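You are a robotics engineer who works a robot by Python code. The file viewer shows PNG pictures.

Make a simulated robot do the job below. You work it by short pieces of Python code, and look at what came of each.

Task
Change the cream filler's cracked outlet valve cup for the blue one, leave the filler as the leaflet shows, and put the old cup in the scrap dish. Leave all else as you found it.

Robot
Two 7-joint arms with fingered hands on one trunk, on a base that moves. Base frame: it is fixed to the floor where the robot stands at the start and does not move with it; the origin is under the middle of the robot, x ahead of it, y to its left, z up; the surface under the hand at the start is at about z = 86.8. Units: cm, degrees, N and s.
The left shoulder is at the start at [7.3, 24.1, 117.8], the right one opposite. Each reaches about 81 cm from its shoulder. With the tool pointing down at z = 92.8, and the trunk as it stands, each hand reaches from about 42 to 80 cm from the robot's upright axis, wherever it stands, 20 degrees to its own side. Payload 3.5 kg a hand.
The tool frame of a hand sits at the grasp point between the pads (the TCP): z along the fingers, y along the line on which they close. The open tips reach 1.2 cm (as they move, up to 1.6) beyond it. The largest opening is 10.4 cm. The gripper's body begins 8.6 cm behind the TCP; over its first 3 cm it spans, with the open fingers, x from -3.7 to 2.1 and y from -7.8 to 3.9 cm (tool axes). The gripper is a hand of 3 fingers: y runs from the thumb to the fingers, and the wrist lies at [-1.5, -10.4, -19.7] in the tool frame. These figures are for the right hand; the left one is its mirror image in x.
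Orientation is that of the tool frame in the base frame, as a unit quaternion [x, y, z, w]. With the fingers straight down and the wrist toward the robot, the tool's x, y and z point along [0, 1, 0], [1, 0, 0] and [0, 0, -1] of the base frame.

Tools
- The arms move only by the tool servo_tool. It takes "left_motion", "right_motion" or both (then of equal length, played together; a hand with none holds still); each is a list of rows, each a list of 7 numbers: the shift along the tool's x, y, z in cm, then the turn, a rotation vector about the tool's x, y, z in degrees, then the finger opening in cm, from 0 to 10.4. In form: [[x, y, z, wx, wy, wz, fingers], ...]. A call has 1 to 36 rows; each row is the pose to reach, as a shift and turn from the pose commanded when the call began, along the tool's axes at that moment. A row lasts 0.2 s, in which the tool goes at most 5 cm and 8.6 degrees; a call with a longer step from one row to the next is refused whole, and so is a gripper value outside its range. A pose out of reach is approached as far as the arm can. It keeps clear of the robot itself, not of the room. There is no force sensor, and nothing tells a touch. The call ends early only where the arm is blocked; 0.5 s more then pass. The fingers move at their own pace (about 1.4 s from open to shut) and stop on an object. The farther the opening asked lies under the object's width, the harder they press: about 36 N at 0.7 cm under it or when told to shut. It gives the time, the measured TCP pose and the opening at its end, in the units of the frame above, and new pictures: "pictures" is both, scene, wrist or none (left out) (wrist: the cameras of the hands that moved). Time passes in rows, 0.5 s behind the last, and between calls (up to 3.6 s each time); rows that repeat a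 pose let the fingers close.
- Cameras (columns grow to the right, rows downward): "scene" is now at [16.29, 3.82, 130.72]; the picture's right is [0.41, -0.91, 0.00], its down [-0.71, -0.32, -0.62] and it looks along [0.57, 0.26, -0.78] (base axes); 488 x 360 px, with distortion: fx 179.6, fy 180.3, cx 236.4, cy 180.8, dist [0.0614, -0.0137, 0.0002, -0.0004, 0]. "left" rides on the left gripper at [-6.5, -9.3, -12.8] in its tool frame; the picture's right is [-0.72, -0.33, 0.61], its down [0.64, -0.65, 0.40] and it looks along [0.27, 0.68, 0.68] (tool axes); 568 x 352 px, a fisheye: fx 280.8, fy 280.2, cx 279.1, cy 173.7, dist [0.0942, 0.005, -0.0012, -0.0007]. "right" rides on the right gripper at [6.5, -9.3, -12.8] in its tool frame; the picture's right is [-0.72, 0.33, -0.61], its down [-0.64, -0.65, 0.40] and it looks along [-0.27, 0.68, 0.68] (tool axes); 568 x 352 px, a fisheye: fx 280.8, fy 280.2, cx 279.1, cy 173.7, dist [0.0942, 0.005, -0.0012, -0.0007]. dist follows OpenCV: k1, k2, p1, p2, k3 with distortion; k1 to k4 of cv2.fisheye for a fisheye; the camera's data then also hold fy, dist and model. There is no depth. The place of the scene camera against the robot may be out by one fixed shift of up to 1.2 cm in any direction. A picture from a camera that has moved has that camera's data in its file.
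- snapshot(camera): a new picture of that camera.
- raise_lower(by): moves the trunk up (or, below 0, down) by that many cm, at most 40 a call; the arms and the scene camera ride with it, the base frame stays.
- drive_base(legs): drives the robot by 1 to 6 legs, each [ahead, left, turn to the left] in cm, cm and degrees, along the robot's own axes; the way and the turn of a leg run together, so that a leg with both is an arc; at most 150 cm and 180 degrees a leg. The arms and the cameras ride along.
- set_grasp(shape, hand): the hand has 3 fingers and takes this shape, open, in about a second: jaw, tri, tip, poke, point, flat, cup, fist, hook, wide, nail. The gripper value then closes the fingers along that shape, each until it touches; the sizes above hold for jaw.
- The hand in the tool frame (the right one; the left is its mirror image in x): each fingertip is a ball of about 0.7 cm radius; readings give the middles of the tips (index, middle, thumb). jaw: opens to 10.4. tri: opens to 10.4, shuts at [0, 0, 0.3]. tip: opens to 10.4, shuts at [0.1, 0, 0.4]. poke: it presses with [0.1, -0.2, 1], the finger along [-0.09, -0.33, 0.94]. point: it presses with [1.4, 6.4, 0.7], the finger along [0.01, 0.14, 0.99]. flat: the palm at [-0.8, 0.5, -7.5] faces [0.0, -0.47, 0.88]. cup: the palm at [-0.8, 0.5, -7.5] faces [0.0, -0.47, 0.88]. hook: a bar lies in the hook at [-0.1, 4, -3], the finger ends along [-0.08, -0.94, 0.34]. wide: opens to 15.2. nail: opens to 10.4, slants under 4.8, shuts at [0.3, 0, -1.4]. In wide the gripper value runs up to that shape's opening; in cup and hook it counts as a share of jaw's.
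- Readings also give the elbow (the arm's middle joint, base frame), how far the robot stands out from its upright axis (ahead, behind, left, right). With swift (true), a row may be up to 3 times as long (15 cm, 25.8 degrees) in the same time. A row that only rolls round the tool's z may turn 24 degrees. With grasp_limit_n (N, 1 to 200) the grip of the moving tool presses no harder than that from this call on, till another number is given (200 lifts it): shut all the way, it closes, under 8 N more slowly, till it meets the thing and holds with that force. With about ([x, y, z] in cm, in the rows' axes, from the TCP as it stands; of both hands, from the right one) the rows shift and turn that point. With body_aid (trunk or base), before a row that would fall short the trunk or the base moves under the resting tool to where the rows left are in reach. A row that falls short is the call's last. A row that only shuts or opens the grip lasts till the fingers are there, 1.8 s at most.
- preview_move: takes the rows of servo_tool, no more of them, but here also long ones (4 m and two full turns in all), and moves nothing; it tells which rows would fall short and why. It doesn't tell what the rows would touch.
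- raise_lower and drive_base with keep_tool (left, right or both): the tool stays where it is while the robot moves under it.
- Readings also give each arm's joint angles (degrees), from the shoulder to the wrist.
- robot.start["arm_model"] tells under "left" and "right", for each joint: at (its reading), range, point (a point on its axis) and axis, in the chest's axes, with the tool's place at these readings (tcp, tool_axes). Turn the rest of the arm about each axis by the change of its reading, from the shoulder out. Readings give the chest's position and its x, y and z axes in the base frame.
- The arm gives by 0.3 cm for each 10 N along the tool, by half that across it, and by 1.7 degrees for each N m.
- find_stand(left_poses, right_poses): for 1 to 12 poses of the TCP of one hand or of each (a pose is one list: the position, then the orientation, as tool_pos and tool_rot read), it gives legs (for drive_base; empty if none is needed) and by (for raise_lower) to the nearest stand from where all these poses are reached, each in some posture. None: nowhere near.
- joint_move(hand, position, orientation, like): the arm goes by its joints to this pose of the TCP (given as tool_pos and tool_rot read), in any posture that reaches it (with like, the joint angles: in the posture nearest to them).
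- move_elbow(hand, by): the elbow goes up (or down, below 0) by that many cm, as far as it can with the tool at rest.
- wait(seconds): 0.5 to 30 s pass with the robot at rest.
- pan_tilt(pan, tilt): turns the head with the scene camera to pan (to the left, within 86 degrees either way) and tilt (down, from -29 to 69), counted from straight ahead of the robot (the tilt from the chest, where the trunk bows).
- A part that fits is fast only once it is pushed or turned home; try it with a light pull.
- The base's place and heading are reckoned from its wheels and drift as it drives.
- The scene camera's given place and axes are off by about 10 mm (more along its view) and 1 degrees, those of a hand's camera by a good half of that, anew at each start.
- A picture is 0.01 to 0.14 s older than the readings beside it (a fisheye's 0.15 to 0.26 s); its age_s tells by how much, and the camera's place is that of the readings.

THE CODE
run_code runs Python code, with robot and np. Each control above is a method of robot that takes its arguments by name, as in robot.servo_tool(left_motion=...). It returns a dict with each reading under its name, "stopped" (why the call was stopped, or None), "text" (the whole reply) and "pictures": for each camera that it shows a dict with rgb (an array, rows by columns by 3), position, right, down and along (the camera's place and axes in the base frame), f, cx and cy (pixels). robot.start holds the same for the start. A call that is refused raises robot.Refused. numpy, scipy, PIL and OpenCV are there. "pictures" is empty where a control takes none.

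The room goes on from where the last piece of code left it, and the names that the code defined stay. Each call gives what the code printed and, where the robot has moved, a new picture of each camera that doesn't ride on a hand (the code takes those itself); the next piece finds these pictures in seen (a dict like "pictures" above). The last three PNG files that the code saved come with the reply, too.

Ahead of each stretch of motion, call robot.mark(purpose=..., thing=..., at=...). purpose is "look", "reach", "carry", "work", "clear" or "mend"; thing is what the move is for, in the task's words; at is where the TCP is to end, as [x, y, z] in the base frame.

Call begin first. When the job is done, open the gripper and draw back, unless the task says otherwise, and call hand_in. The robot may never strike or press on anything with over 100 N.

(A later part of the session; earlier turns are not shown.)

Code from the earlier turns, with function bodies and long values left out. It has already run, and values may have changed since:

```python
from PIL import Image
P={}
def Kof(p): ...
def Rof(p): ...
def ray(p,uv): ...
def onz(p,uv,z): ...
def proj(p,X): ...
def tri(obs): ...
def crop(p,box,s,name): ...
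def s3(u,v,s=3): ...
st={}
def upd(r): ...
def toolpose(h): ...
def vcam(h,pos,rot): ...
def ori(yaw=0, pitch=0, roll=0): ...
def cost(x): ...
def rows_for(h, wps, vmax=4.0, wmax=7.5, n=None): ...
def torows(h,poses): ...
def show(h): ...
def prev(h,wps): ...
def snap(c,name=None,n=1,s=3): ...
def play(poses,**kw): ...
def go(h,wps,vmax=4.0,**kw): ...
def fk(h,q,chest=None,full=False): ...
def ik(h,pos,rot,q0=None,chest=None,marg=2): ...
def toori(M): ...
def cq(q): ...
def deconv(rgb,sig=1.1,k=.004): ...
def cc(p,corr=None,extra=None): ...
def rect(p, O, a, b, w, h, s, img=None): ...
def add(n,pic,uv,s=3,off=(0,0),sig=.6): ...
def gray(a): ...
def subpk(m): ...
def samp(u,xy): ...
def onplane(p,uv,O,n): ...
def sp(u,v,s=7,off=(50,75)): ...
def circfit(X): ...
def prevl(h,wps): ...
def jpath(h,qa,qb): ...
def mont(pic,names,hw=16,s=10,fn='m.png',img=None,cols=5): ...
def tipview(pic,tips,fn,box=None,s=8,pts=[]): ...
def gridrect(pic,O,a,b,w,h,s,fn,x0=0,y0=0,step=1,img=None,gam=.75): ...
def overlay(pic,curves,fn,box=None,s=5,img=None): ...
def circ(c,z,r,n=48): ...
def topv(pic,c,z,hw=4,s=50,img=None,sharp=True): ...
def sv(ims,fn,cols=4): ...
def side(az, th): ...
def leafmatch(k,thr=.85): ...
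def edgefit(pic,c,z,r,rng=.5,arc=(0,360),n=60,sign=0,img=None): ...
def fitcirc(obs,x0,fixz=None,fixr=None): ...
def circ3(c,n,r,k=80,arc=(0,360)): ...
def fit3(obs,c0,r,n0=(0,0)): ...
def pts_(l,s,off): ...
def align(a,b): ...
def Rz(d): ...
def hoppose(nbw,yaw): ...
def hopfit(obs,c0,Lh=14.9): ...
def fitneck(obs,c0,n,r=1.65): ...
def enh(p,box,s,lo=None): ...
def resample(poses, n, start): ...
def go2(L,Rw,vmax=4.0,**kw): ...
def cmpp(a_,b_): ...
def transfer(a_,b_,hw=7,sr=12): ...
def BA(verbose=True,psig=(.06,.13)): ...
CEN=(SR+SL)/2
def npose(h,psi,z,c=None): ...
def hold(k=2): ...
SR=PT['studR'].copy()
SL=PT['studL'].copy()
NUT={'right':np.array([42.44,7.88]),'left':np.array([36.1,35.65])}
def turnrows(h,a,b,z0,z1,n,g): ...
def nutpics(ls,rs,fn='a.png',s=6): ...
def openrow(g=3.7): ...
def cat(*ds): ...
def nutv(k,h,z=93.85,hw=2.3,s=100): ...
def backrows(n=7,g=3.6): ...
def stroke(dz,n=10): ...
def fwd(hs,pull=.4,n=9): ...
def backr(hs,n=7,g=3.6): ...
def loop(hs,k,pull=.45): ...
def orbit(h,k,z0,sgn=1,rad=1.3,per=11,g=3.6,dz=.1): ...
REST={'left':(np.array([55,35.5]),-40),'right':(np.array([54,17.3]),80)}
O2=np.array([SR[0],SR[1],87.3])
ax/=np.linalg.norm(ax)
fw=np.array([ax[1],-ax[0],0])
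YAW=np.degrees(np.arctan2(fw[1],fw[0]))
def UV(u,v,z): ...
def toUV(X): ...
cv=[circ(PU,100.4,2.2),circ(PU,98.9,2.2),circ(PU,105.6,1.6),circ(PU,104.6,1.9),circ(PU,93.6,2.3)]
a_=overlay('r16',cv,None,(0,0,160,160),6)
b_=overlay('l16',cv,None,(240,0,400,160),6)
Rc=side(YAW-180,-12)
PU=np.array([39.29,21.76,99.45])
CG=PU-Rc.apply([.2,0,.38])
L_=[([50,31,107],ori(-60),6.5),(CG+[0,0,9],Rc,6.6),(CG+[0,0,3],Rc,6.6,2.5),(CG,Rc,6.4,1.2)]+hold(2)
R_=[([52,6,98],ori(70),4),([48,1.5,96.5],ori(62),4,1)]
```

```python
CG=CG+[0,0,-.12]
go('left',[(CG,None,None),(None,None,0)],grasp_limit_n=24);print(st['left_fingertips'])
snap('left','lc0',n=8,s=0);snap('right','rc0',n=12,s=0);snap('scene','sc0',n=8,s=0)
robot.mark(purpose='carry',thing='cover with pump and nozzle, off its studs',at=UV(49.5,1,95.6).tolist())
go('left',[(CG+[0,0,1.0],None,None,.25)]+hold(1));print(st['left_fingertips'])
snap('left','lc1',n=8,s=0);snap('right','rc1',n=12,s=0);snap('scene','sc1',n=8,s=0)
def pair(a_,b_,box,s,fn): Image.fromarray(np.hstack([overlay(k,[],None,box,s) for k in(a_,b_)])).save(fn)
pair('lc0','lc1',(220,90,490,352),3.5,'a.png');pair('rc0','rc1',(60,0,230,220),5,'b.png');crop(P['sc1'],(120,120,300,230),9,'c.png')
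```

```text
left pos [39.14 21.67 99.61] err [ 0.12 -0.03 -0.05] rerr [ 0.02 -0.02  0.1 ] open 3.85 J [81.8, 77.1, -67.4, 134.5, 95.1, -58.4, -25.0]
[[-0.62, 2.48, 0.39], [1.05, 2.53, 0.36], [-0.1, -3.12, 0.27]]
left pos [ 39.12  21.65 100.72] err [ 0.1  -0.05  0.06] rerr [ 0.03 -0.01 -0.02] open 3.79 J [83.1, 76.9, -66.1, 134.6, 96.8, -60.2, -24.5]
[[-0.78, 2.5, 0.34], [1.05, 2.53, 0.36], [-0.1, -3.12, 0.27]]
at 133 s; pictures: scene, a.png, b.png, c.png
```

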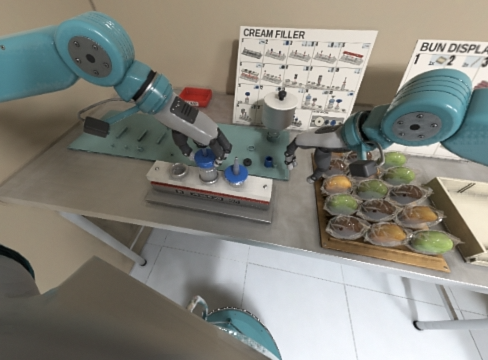

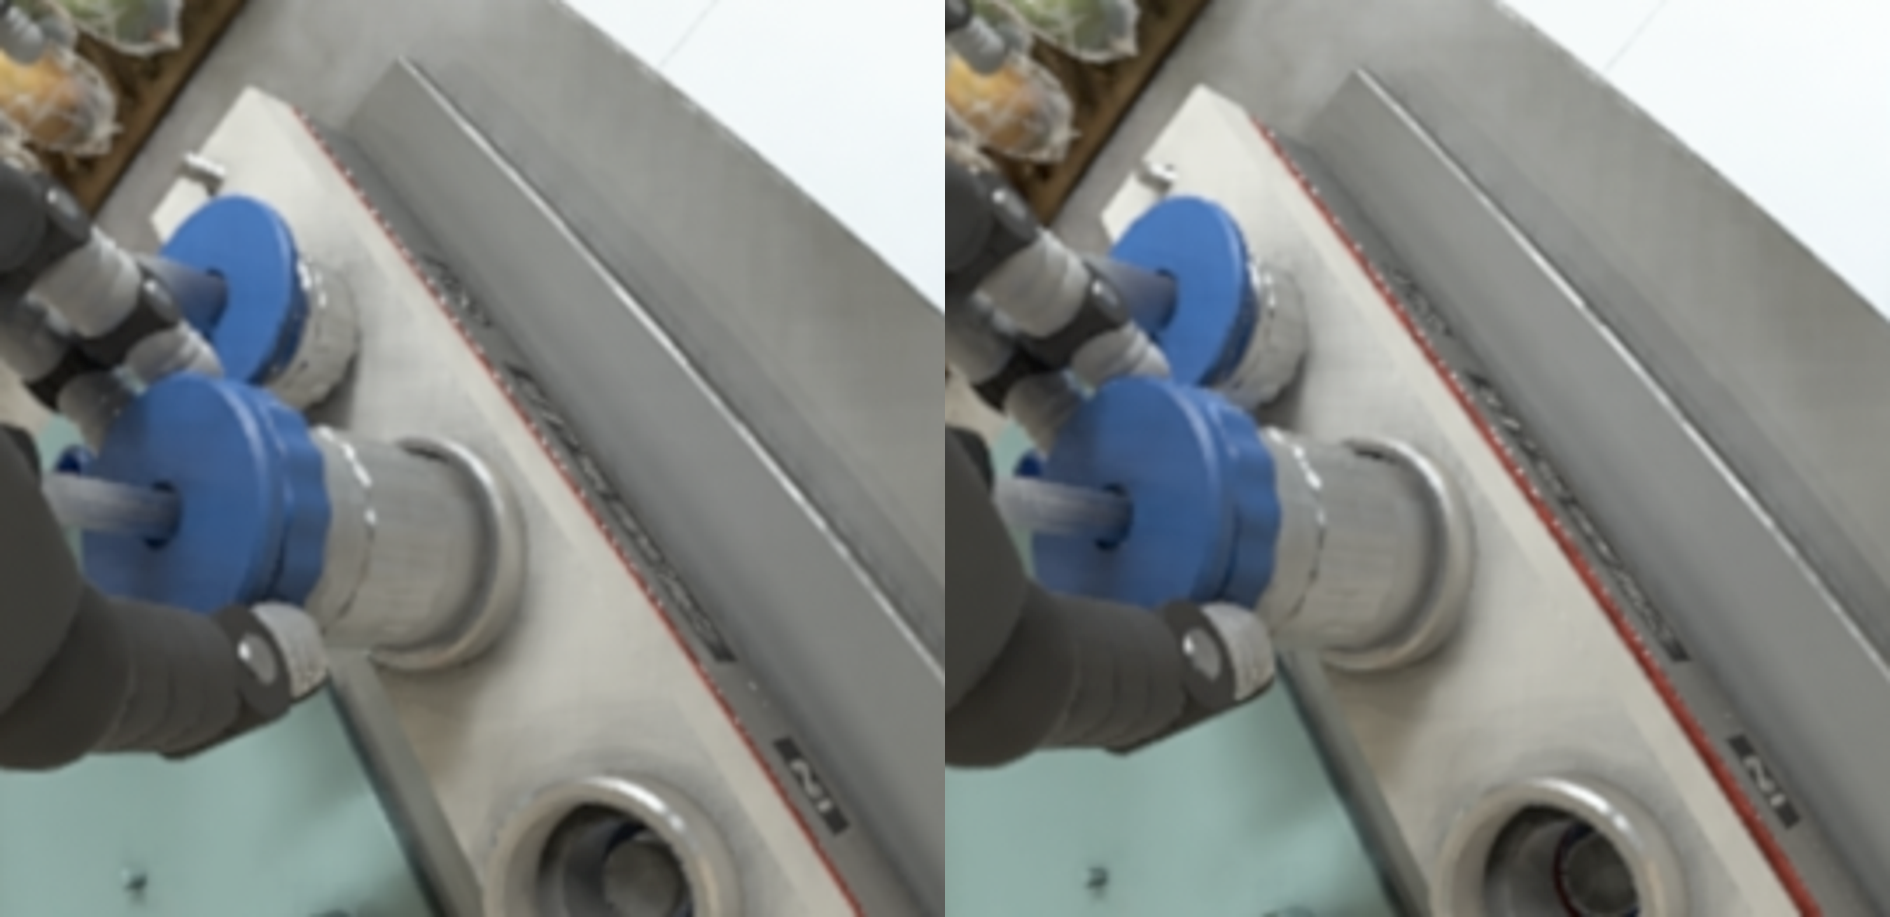

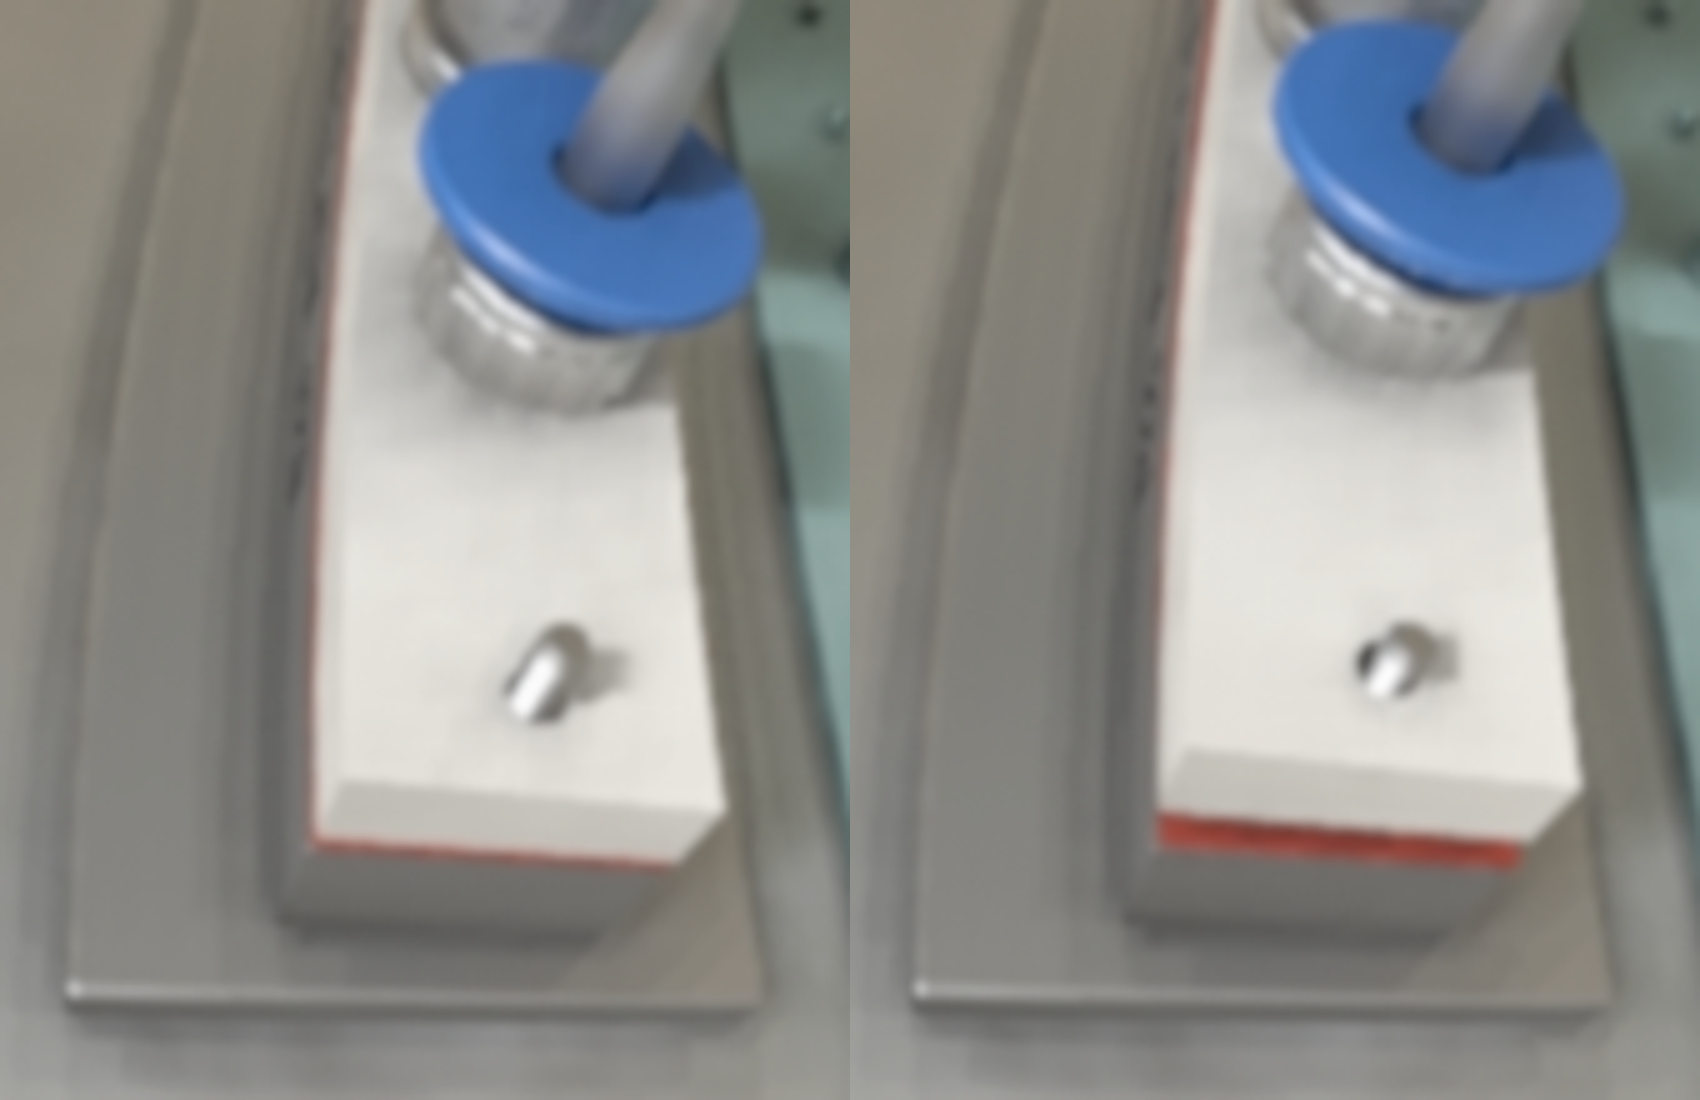

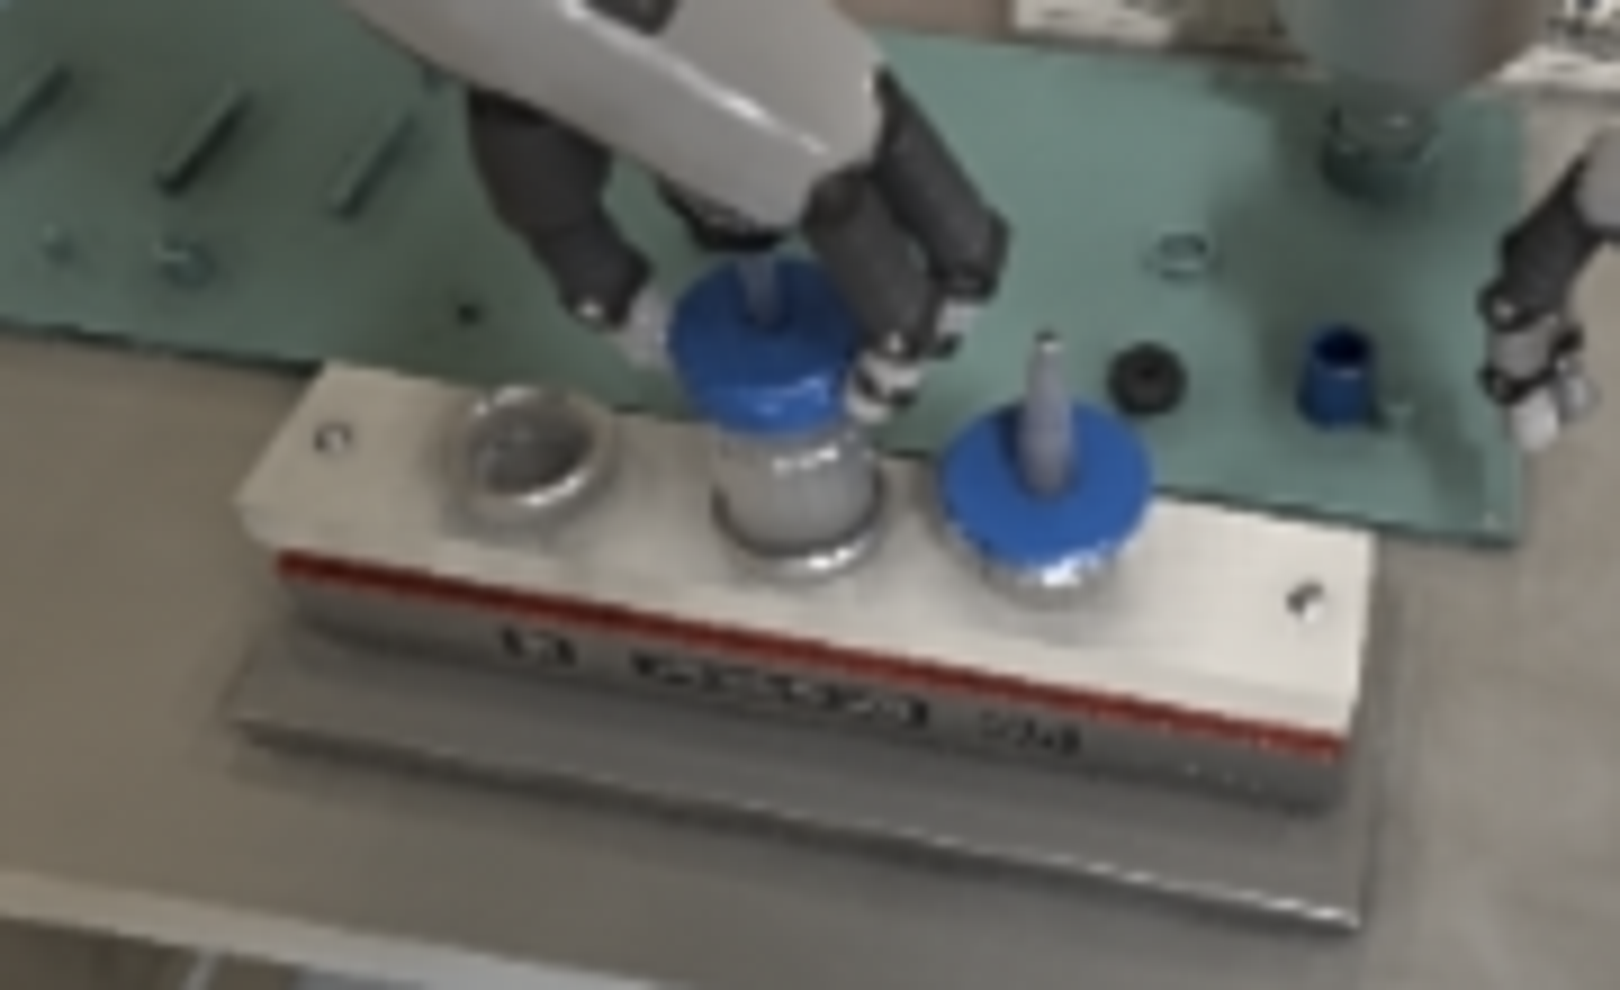

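```python
go('left',[(CG+[0,0,3.2],None,None,.5),(CG+[0,0,5.5],None,None,.8)]+hold(1));print(st['left_fingertips'])
snap('left','lc2',n=8,s=0);snap('right','rc2',n=12,s=0);snap('scene','sc2',n=8,s=0)
pair('lc0','lc2',(220,90,490,352),3.5,'a.png');pair('rc0','rc2',(60,0,230,220),5,'b.png');crop(P['sc2'],(120,100,300,230),9,'c.png')
```

```text
left pos [ 39.11  21.69 105.35] err [ 0.09 -0.01  0.19] rerr [ 0.14 -0.   -0.01] open 3.73 J [88.3, 74.8, -61.4, 132.5, 102.8, -66.9, -22.8]
[[-0.63, 2.41, 0.46], [1.05, 2.53, 0.36], [-0.1, -3.12, 0.27]]
at 135 s; pictures: scene, a.png, b.png, c.png
```

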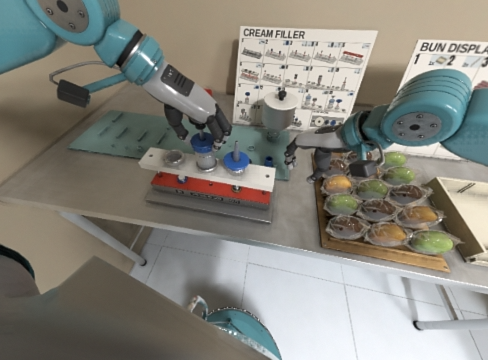

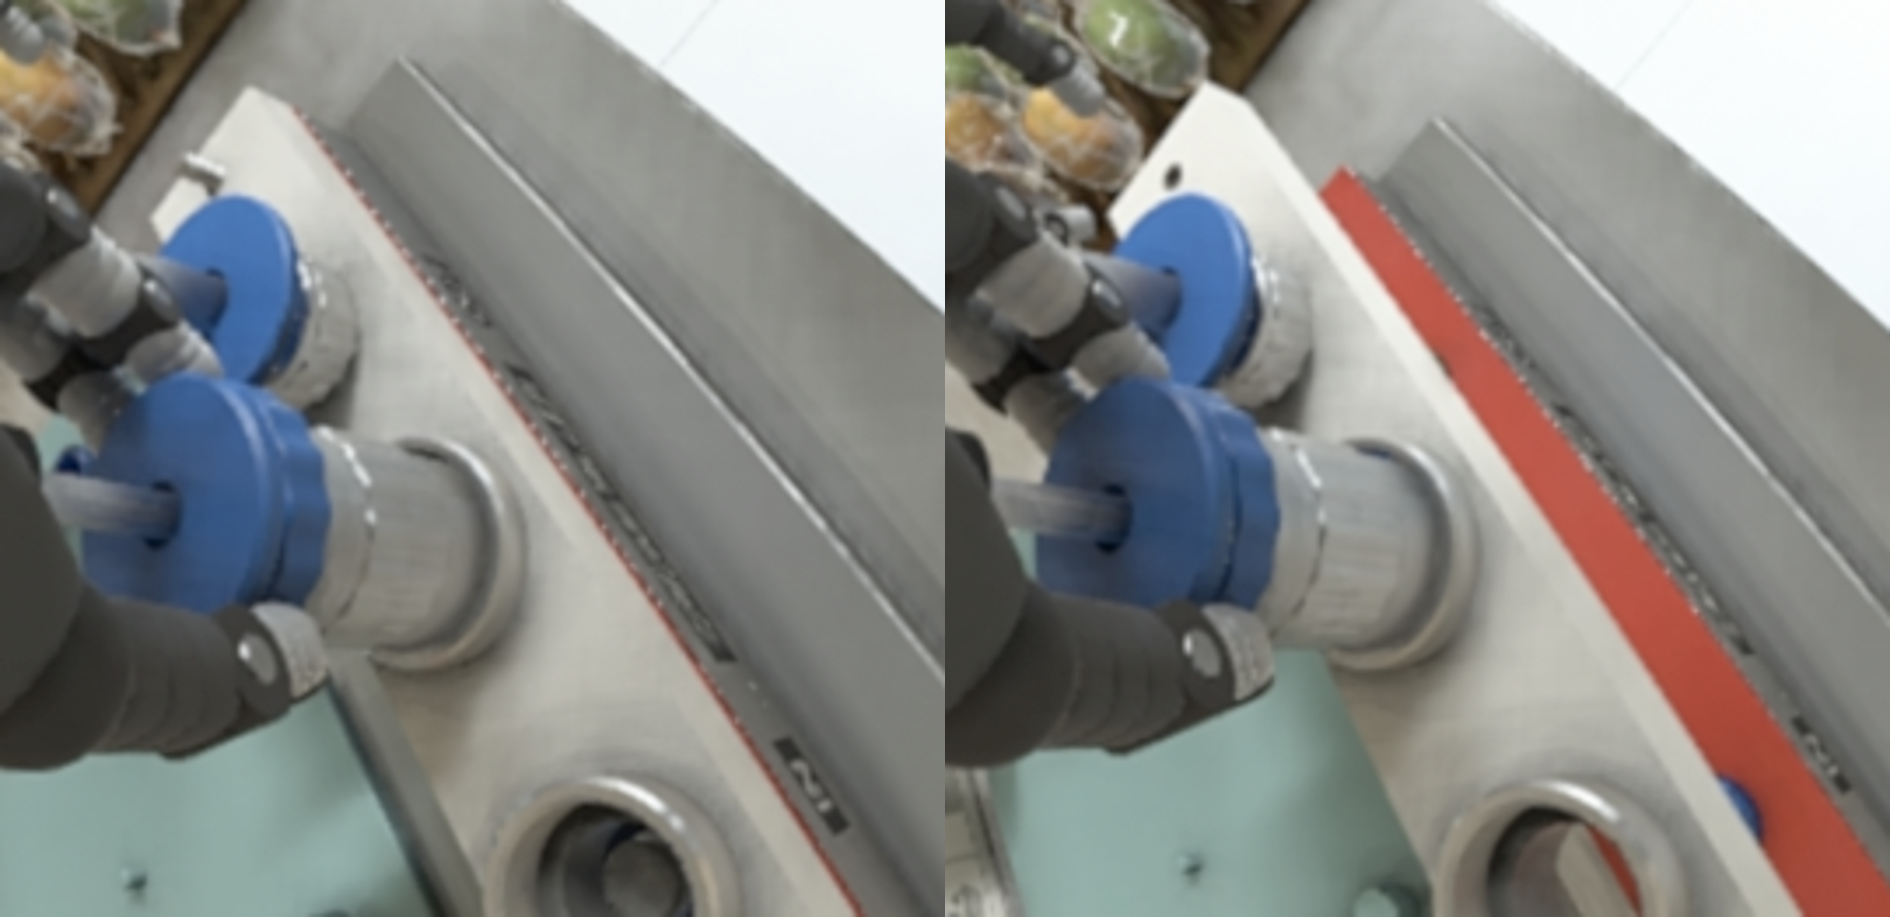

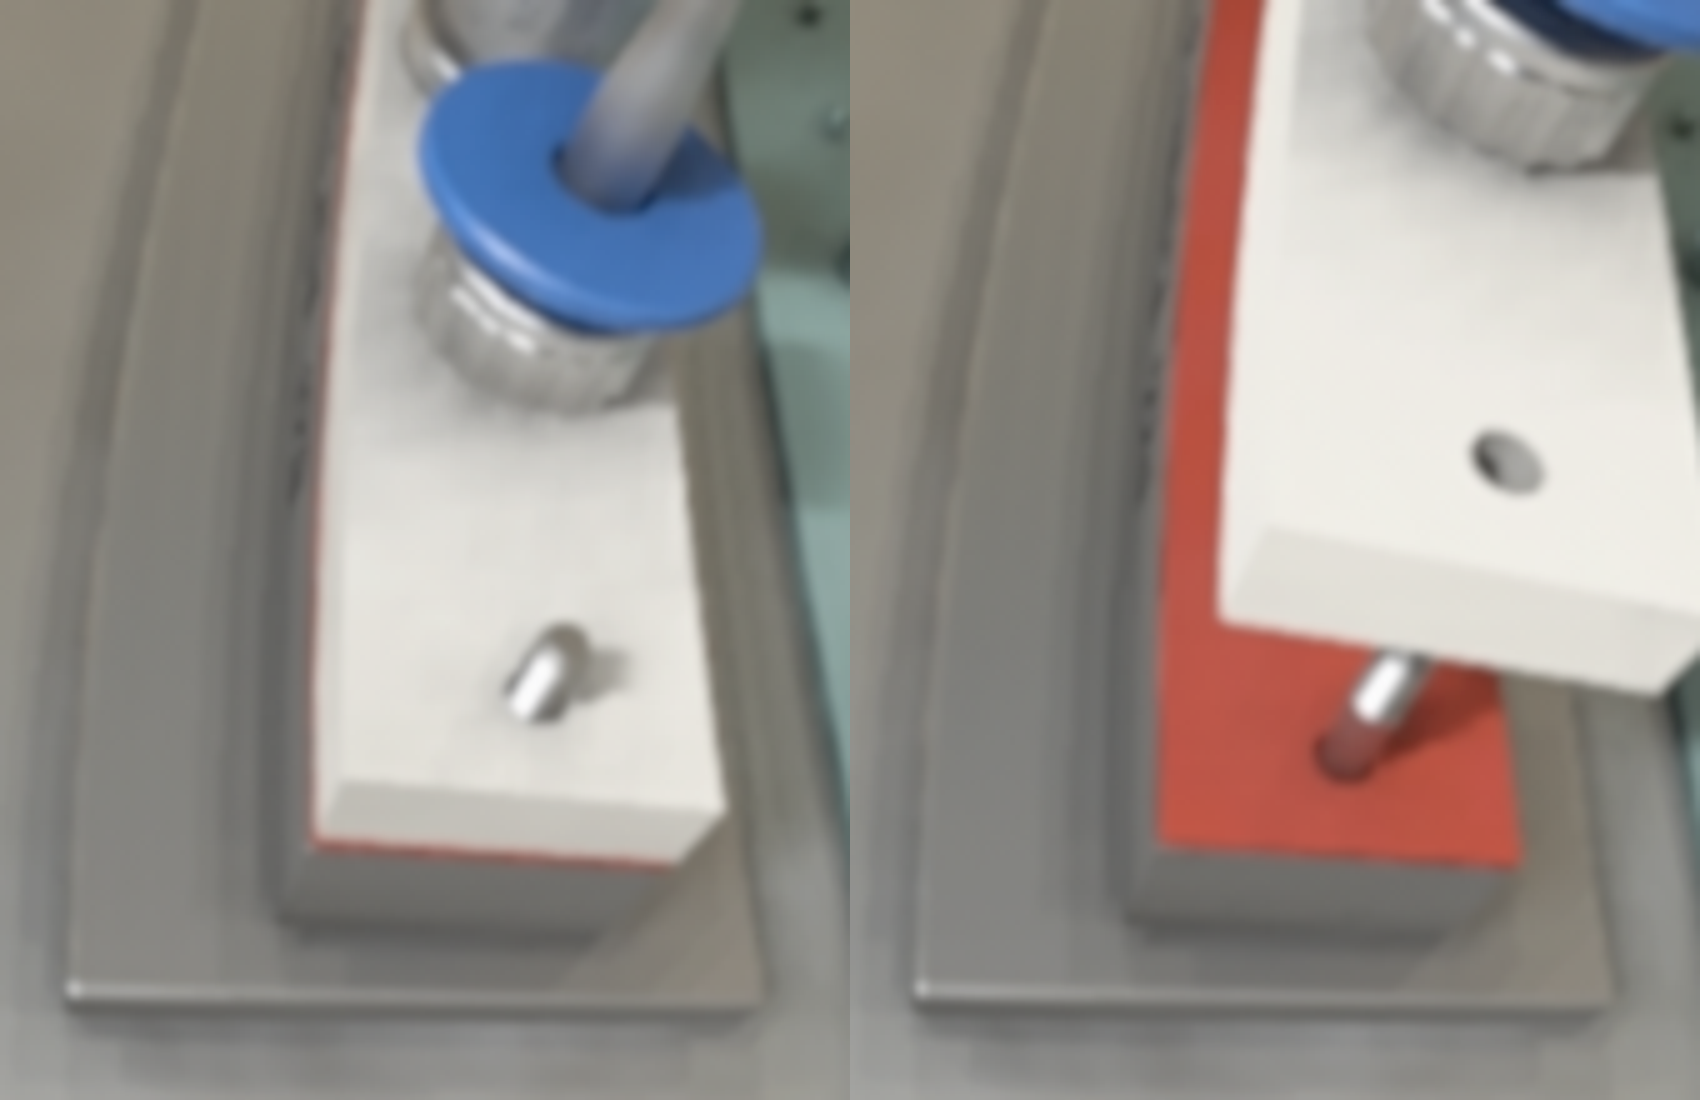

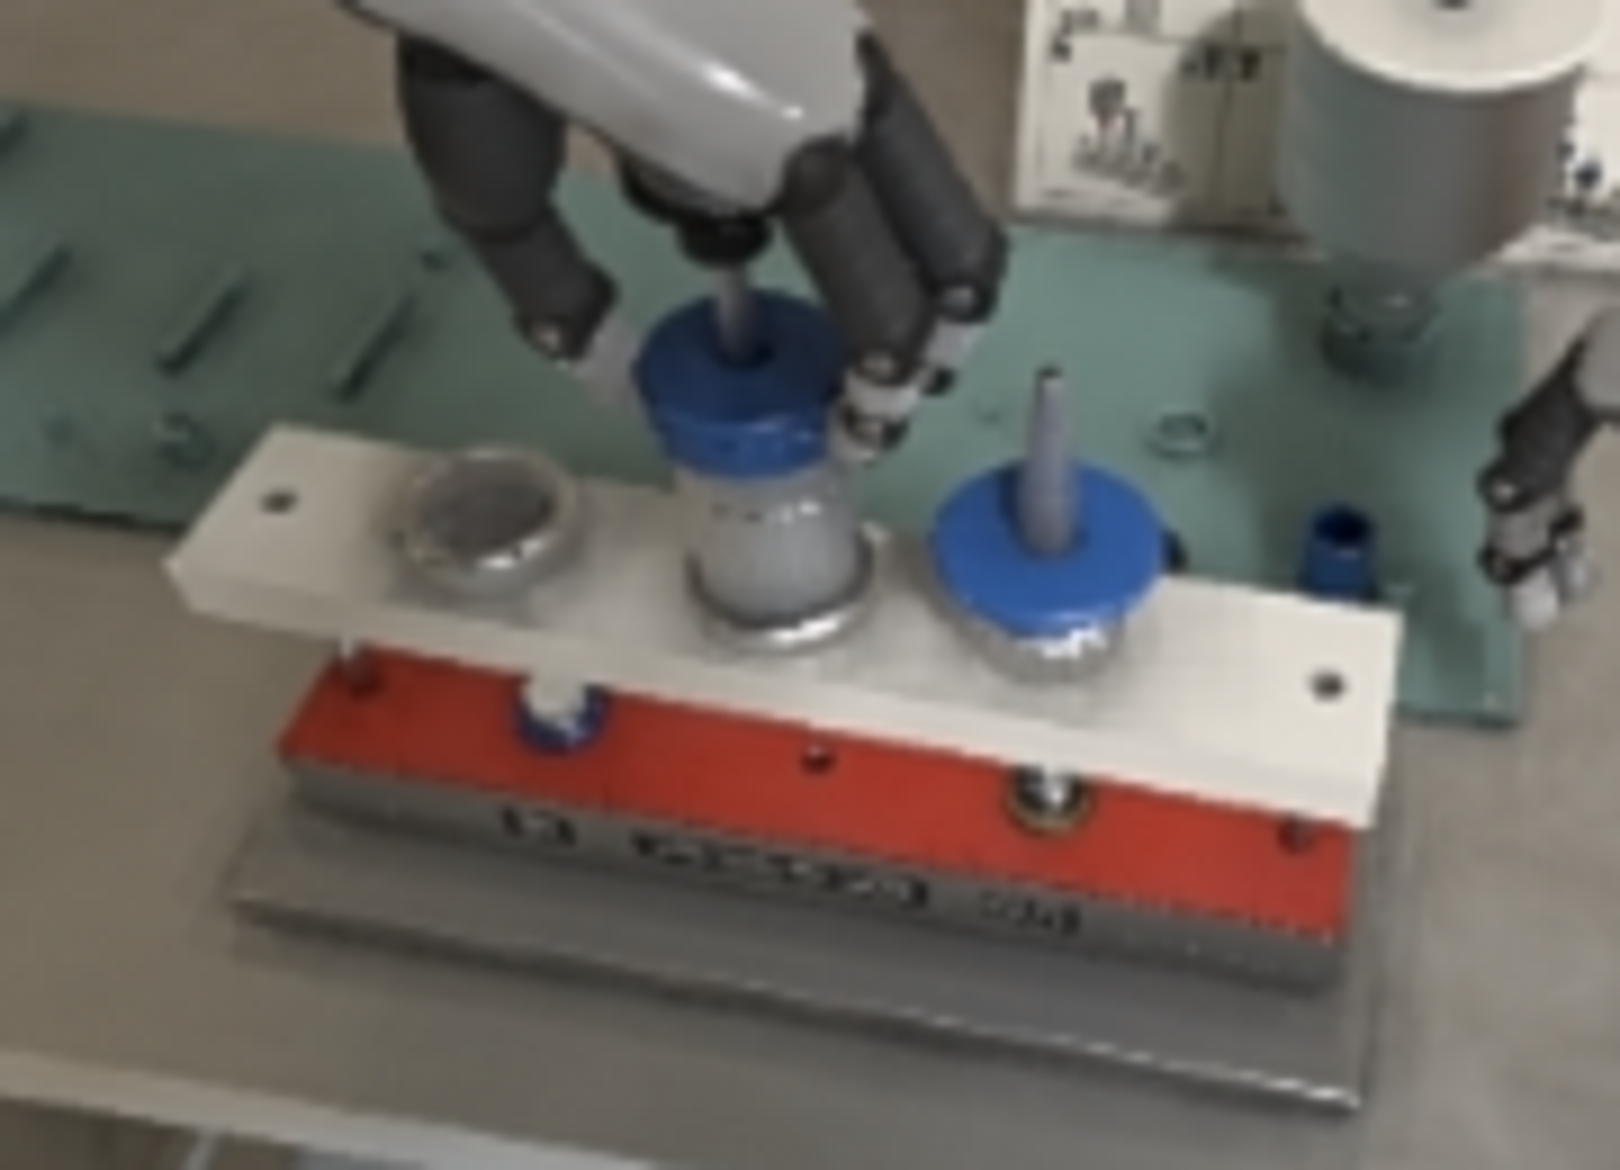

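```python
snap('scene','s_a',n=4,s=3);snap('left','l_a',n=3,s=2.5);snap('right','r_a',n=3,s=2.5)
print(CG,CEN,SR,ax,fw)
```

```text
[39.02 21.7  99.66] [39.33 21.8  94.02] [42.47  7.93 94.14] [-0.22  0.97  0.  ] [0.97 0.22 0.  ]
at 135 s; pictures: s_a.png, l_a.png, r_a.png
```

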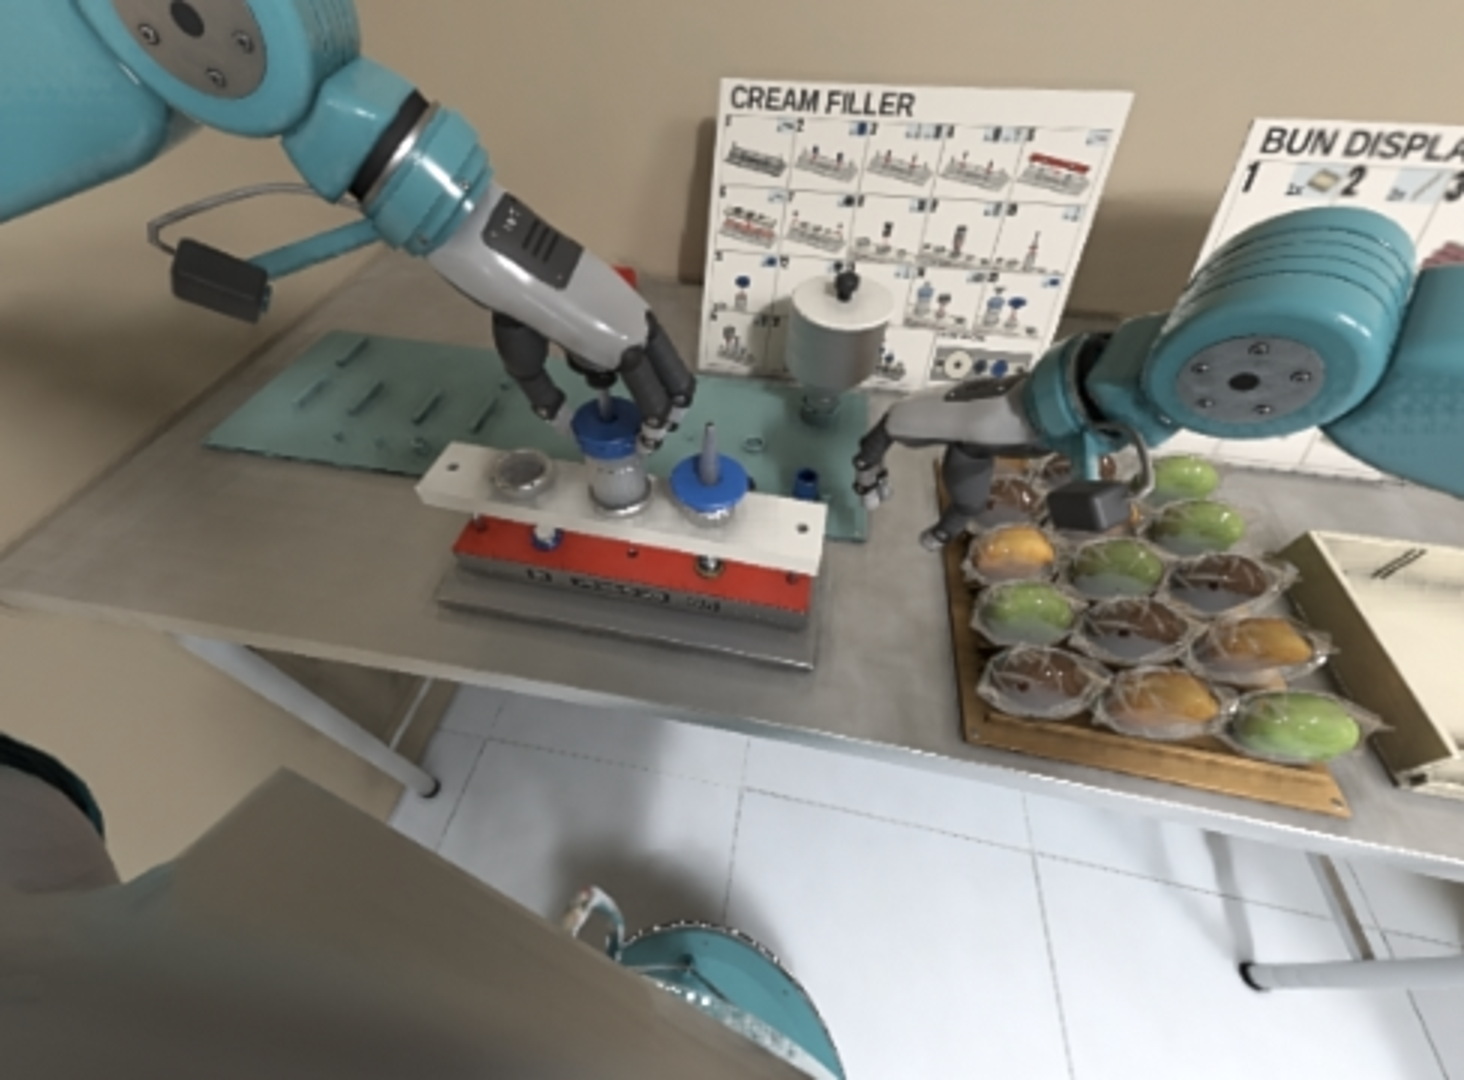

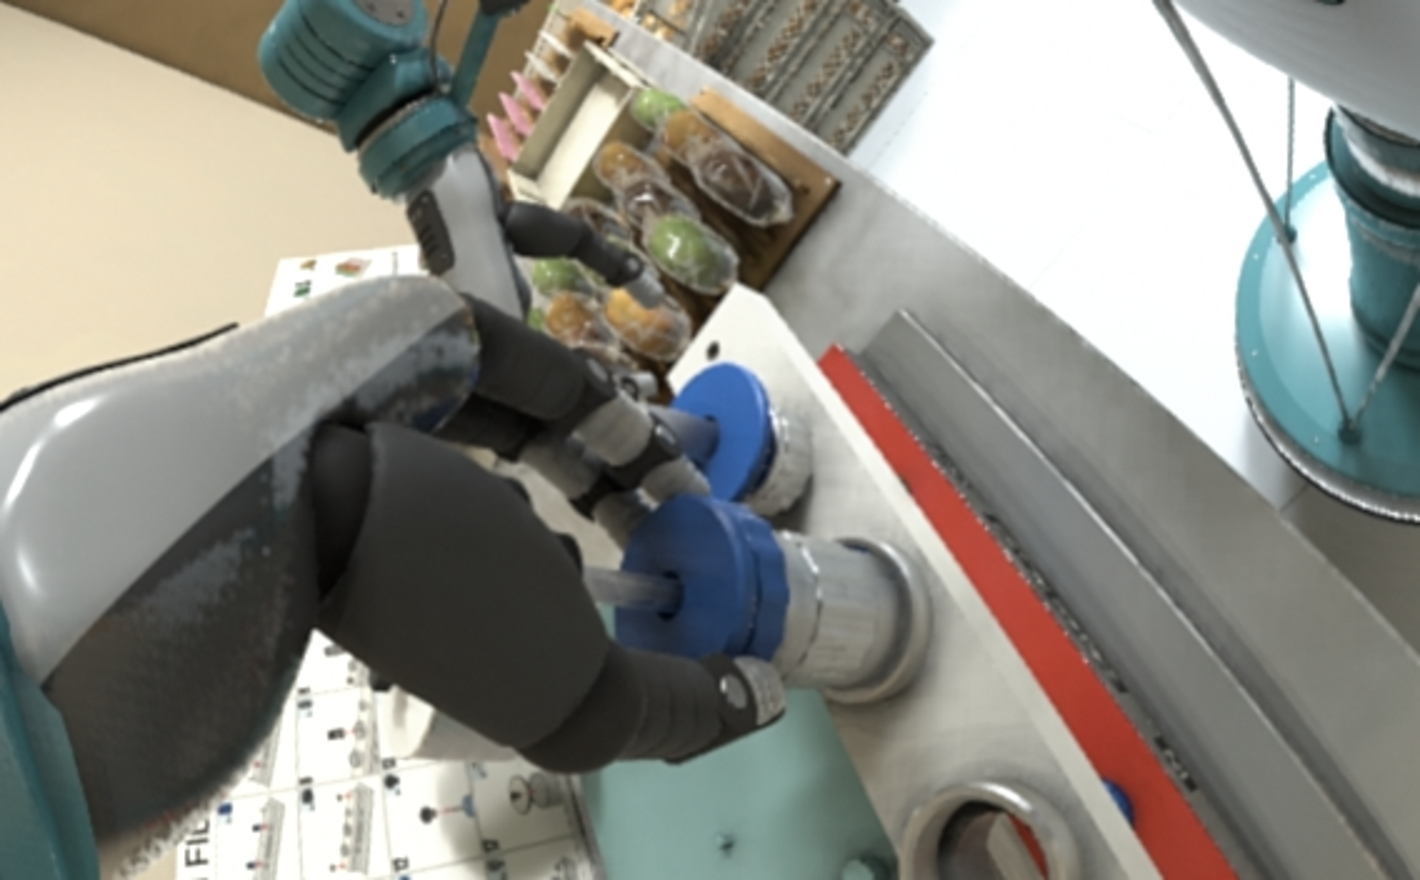

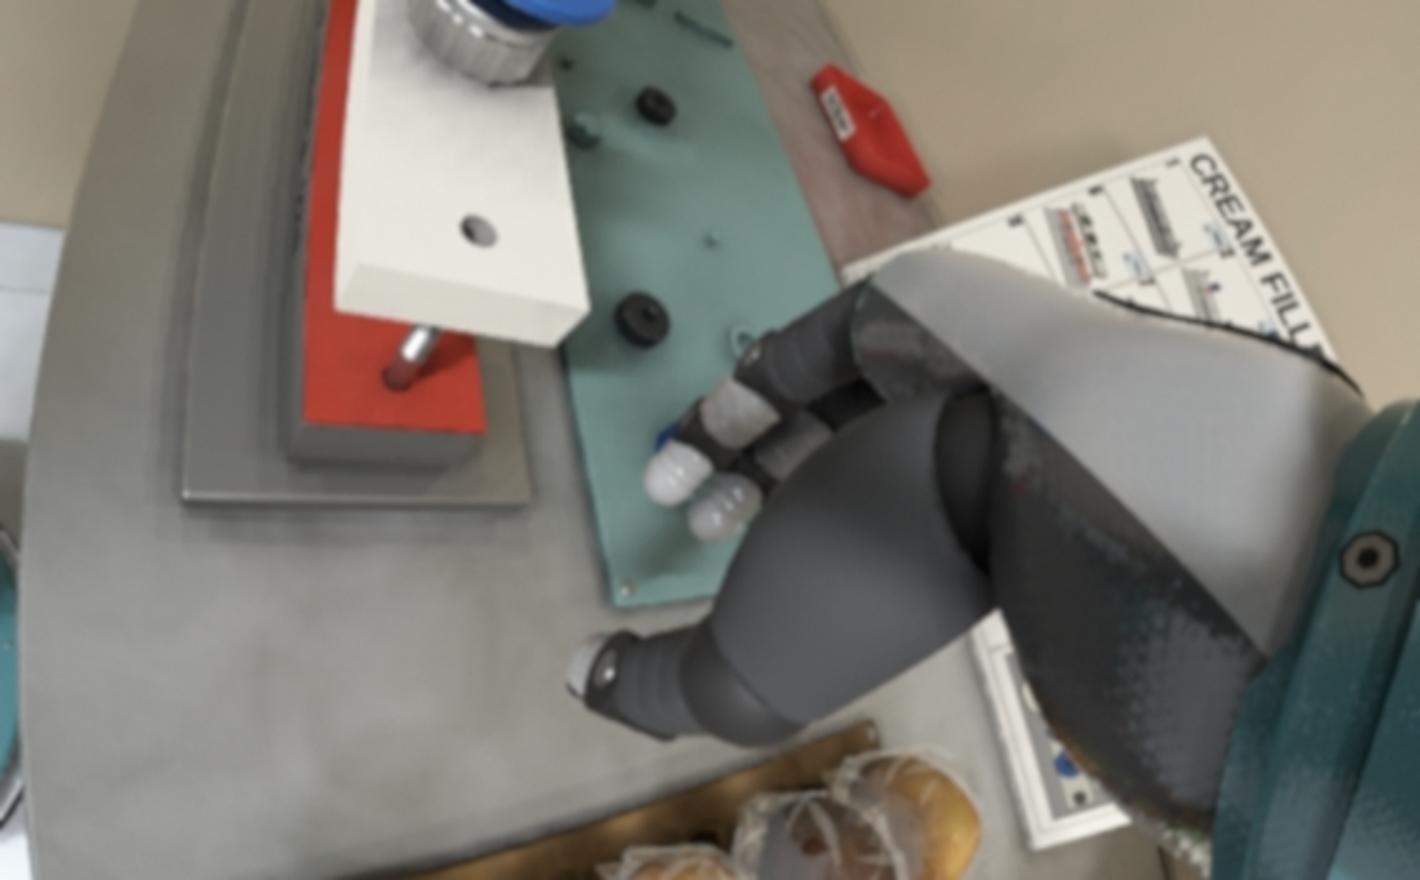

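```python
snap('scene','s_b',n=12,s=0)
crop(P['s_b'],(140,160,290,215),12,'z1.png')
def rect(u0,u1,v0,v1,z,n=30):
    pts=[(u0,v0),(u1,v0),(u1,v1),(u0,v1),(u0,v0)];o=[]
    for a,b in zip(pts[:-1],pts[1:]):
        for t in np.linspace(0,1,n): o.append(UV(a[0]+(b[0]-a[0])*t,a[1]+(b[1]-a[1])*t,z))
    return np.array(o)
overlay('s_b',[rect(49.5-16,49.5+16,1-2.9,1+2.9,86.5)],'z2.png',box=(0,90,300,260),s=5)
print(list(P.keys()))
print(toUV(CG))
import os;print(sorted(os.listdir('.')))
```

```text
['scene', 'left', 'right', 'r1', 'r2', 's1', 'l0', 'r0', 's0', 'r3', 's2', 'l1', 'l2', 's3', 'l3', 'l4', 's4', 'r4', 'l5', 's5', 'r5', 'l6', 'r6', 's6', 'l7', 's7', 'r7', 'l8', 's8', 'l9', 's9', 'l10', 's10', 'l11', 's11', 'l12', 's12', 'l13', 'l14', 'l15', 'r15', 's15', 'l16', 'r16', 'l17', 'r17', 's17', 'l18', 'r18', 'l19', 'r19', 'l20', 'r20', 'l21', 'r21', 'l22', 'r22', 'l23', 'r23', 'l24', 'r24', 'l25', 'r25', 'ln725', 'rn401', 'ln870', 'rn483', 'ln1015', 'rn565', 'l26', 'r26', 'l27', 'r27', 'l28', 'r28', 'l29', 'r29', 'l30', 'r30', 'l31', 'r31', 'l32', 'r32', 'l33', 'r33', 's33', 'l34', 'r34', 's34', 'lc0', 'rc0', 'sc0', 'lc1', 'rc1', 'sc1', 'lc2', 'rc2', 'sc2', 's_a', 'l_a', 'r_a', 's_b']
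[14.2  -0.28 99.66]
['.link', '.mark', '.new', '.shown', 'a.png', 'b.png', 'c.png', 'l1.png', 'l14.png', 'l15.png', 'l2.png', 'l32.png', 'l33.png', 'l34.png', 'l6.png', 'l_a.png', 'left0.png', 'm.png', 'now.json', 'pics', 'printed.txt', 'r1.png', 'r15.png', 'r2.png', 'r3.png', 'r32.png', 'r33.png', 'r34.png', 'r6.png', 'r_a.png', 'right0.png', 's_a.png', 'scene0.png', 'z1.png', 'z2.png']
at 135 s; pictures: z1.png, z2.png
```

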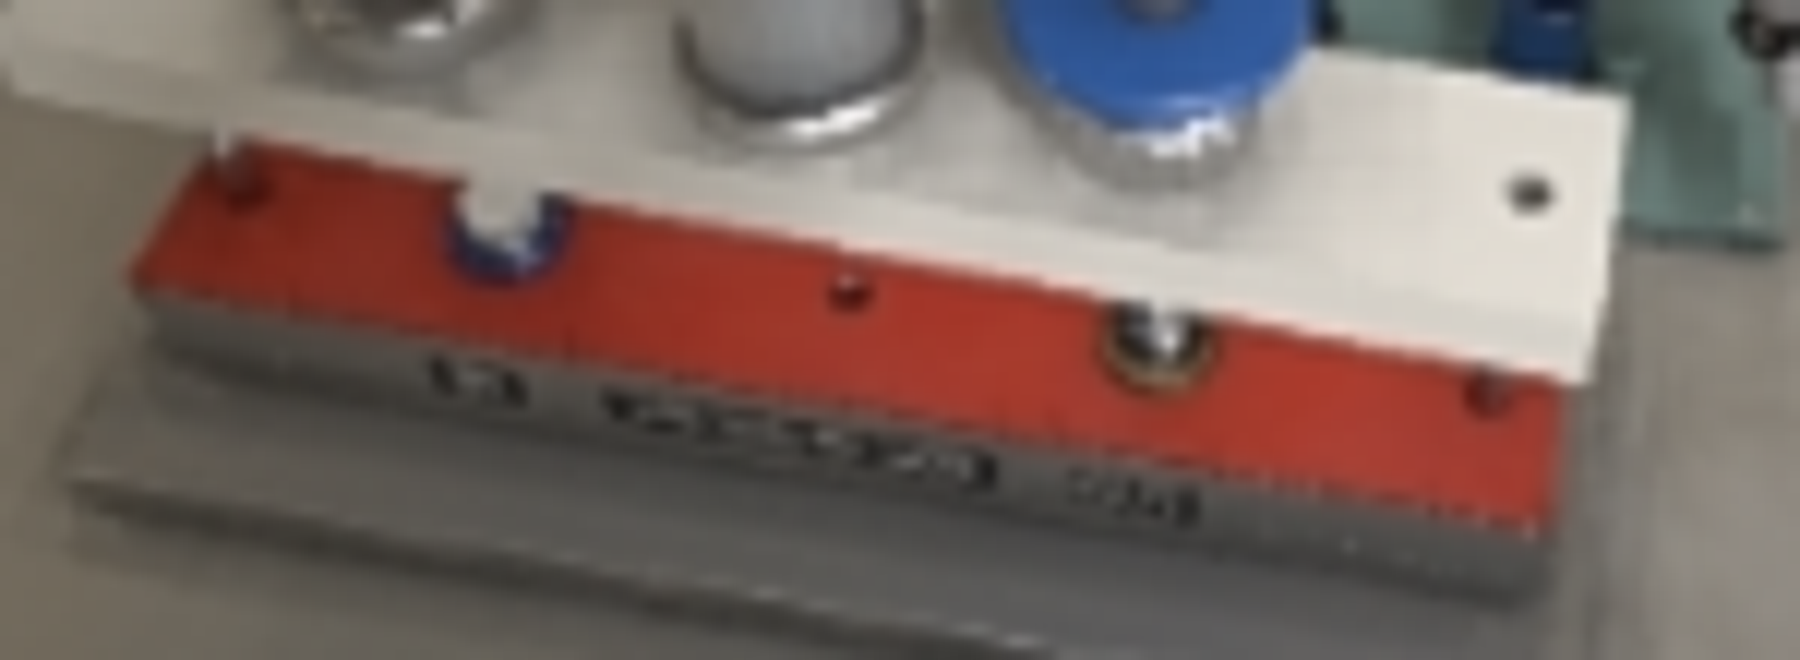

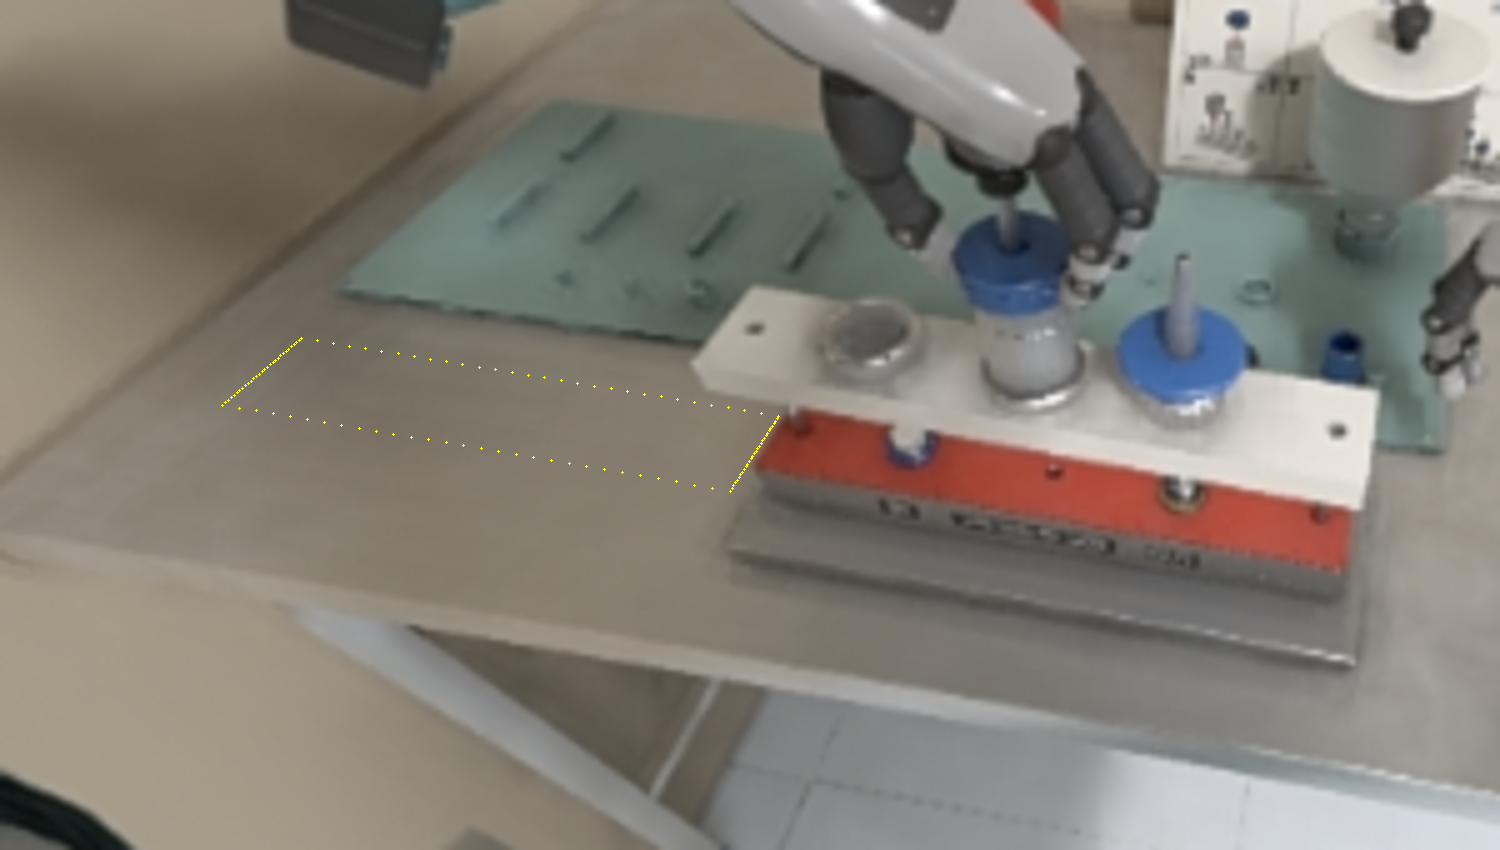

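```python
OUT=UV(7.2,0,90.6)
CT=UV(49.8,1,95.6)
Lw=[(UV(19,-0.1,106.3),None,None,2.4),(UV(46,0.9,106.3),None,None,3.5),(UV(49.3,1,104.5),None,None,3.0),(CT+[0,0,4],None,None,2.5),(CT+[0,0,1.2],None,None,1.5)]
Lr=rows_for('left',Lw);print(len(Lr))
pr,rr=npose('right',70,100.0,OUT[:2])
Rr=rows_for('right',[(None,None,None)]*7+[([46,5,100.],None,None,2.5),(pr,rr,3.0,2.2)])
print(len(Rr),pr)
print(robot.preview_move(left_motion=torows('left',Lr))['text'])
print(robot.preview_move(right_motion=torows('right',Rr))['text'])
```

```text
17
16 [ 40.72  14.99 100.  ]
every row is in reach
left fingertips at the last pose, as now bent (base frame): [[32.3, 54.2, 96.3], [34.1, 54.5, 96.7], [31.7, 59.7, 96.5]]
every row is in reach
right fingertips at the last pose, as now bent (base frame): [[41.1, 17.7, 99.6], [42.7, 17.2, 99.6], [39.8, 12.4, 99.7]]
at 135 s; pictures: scene
```

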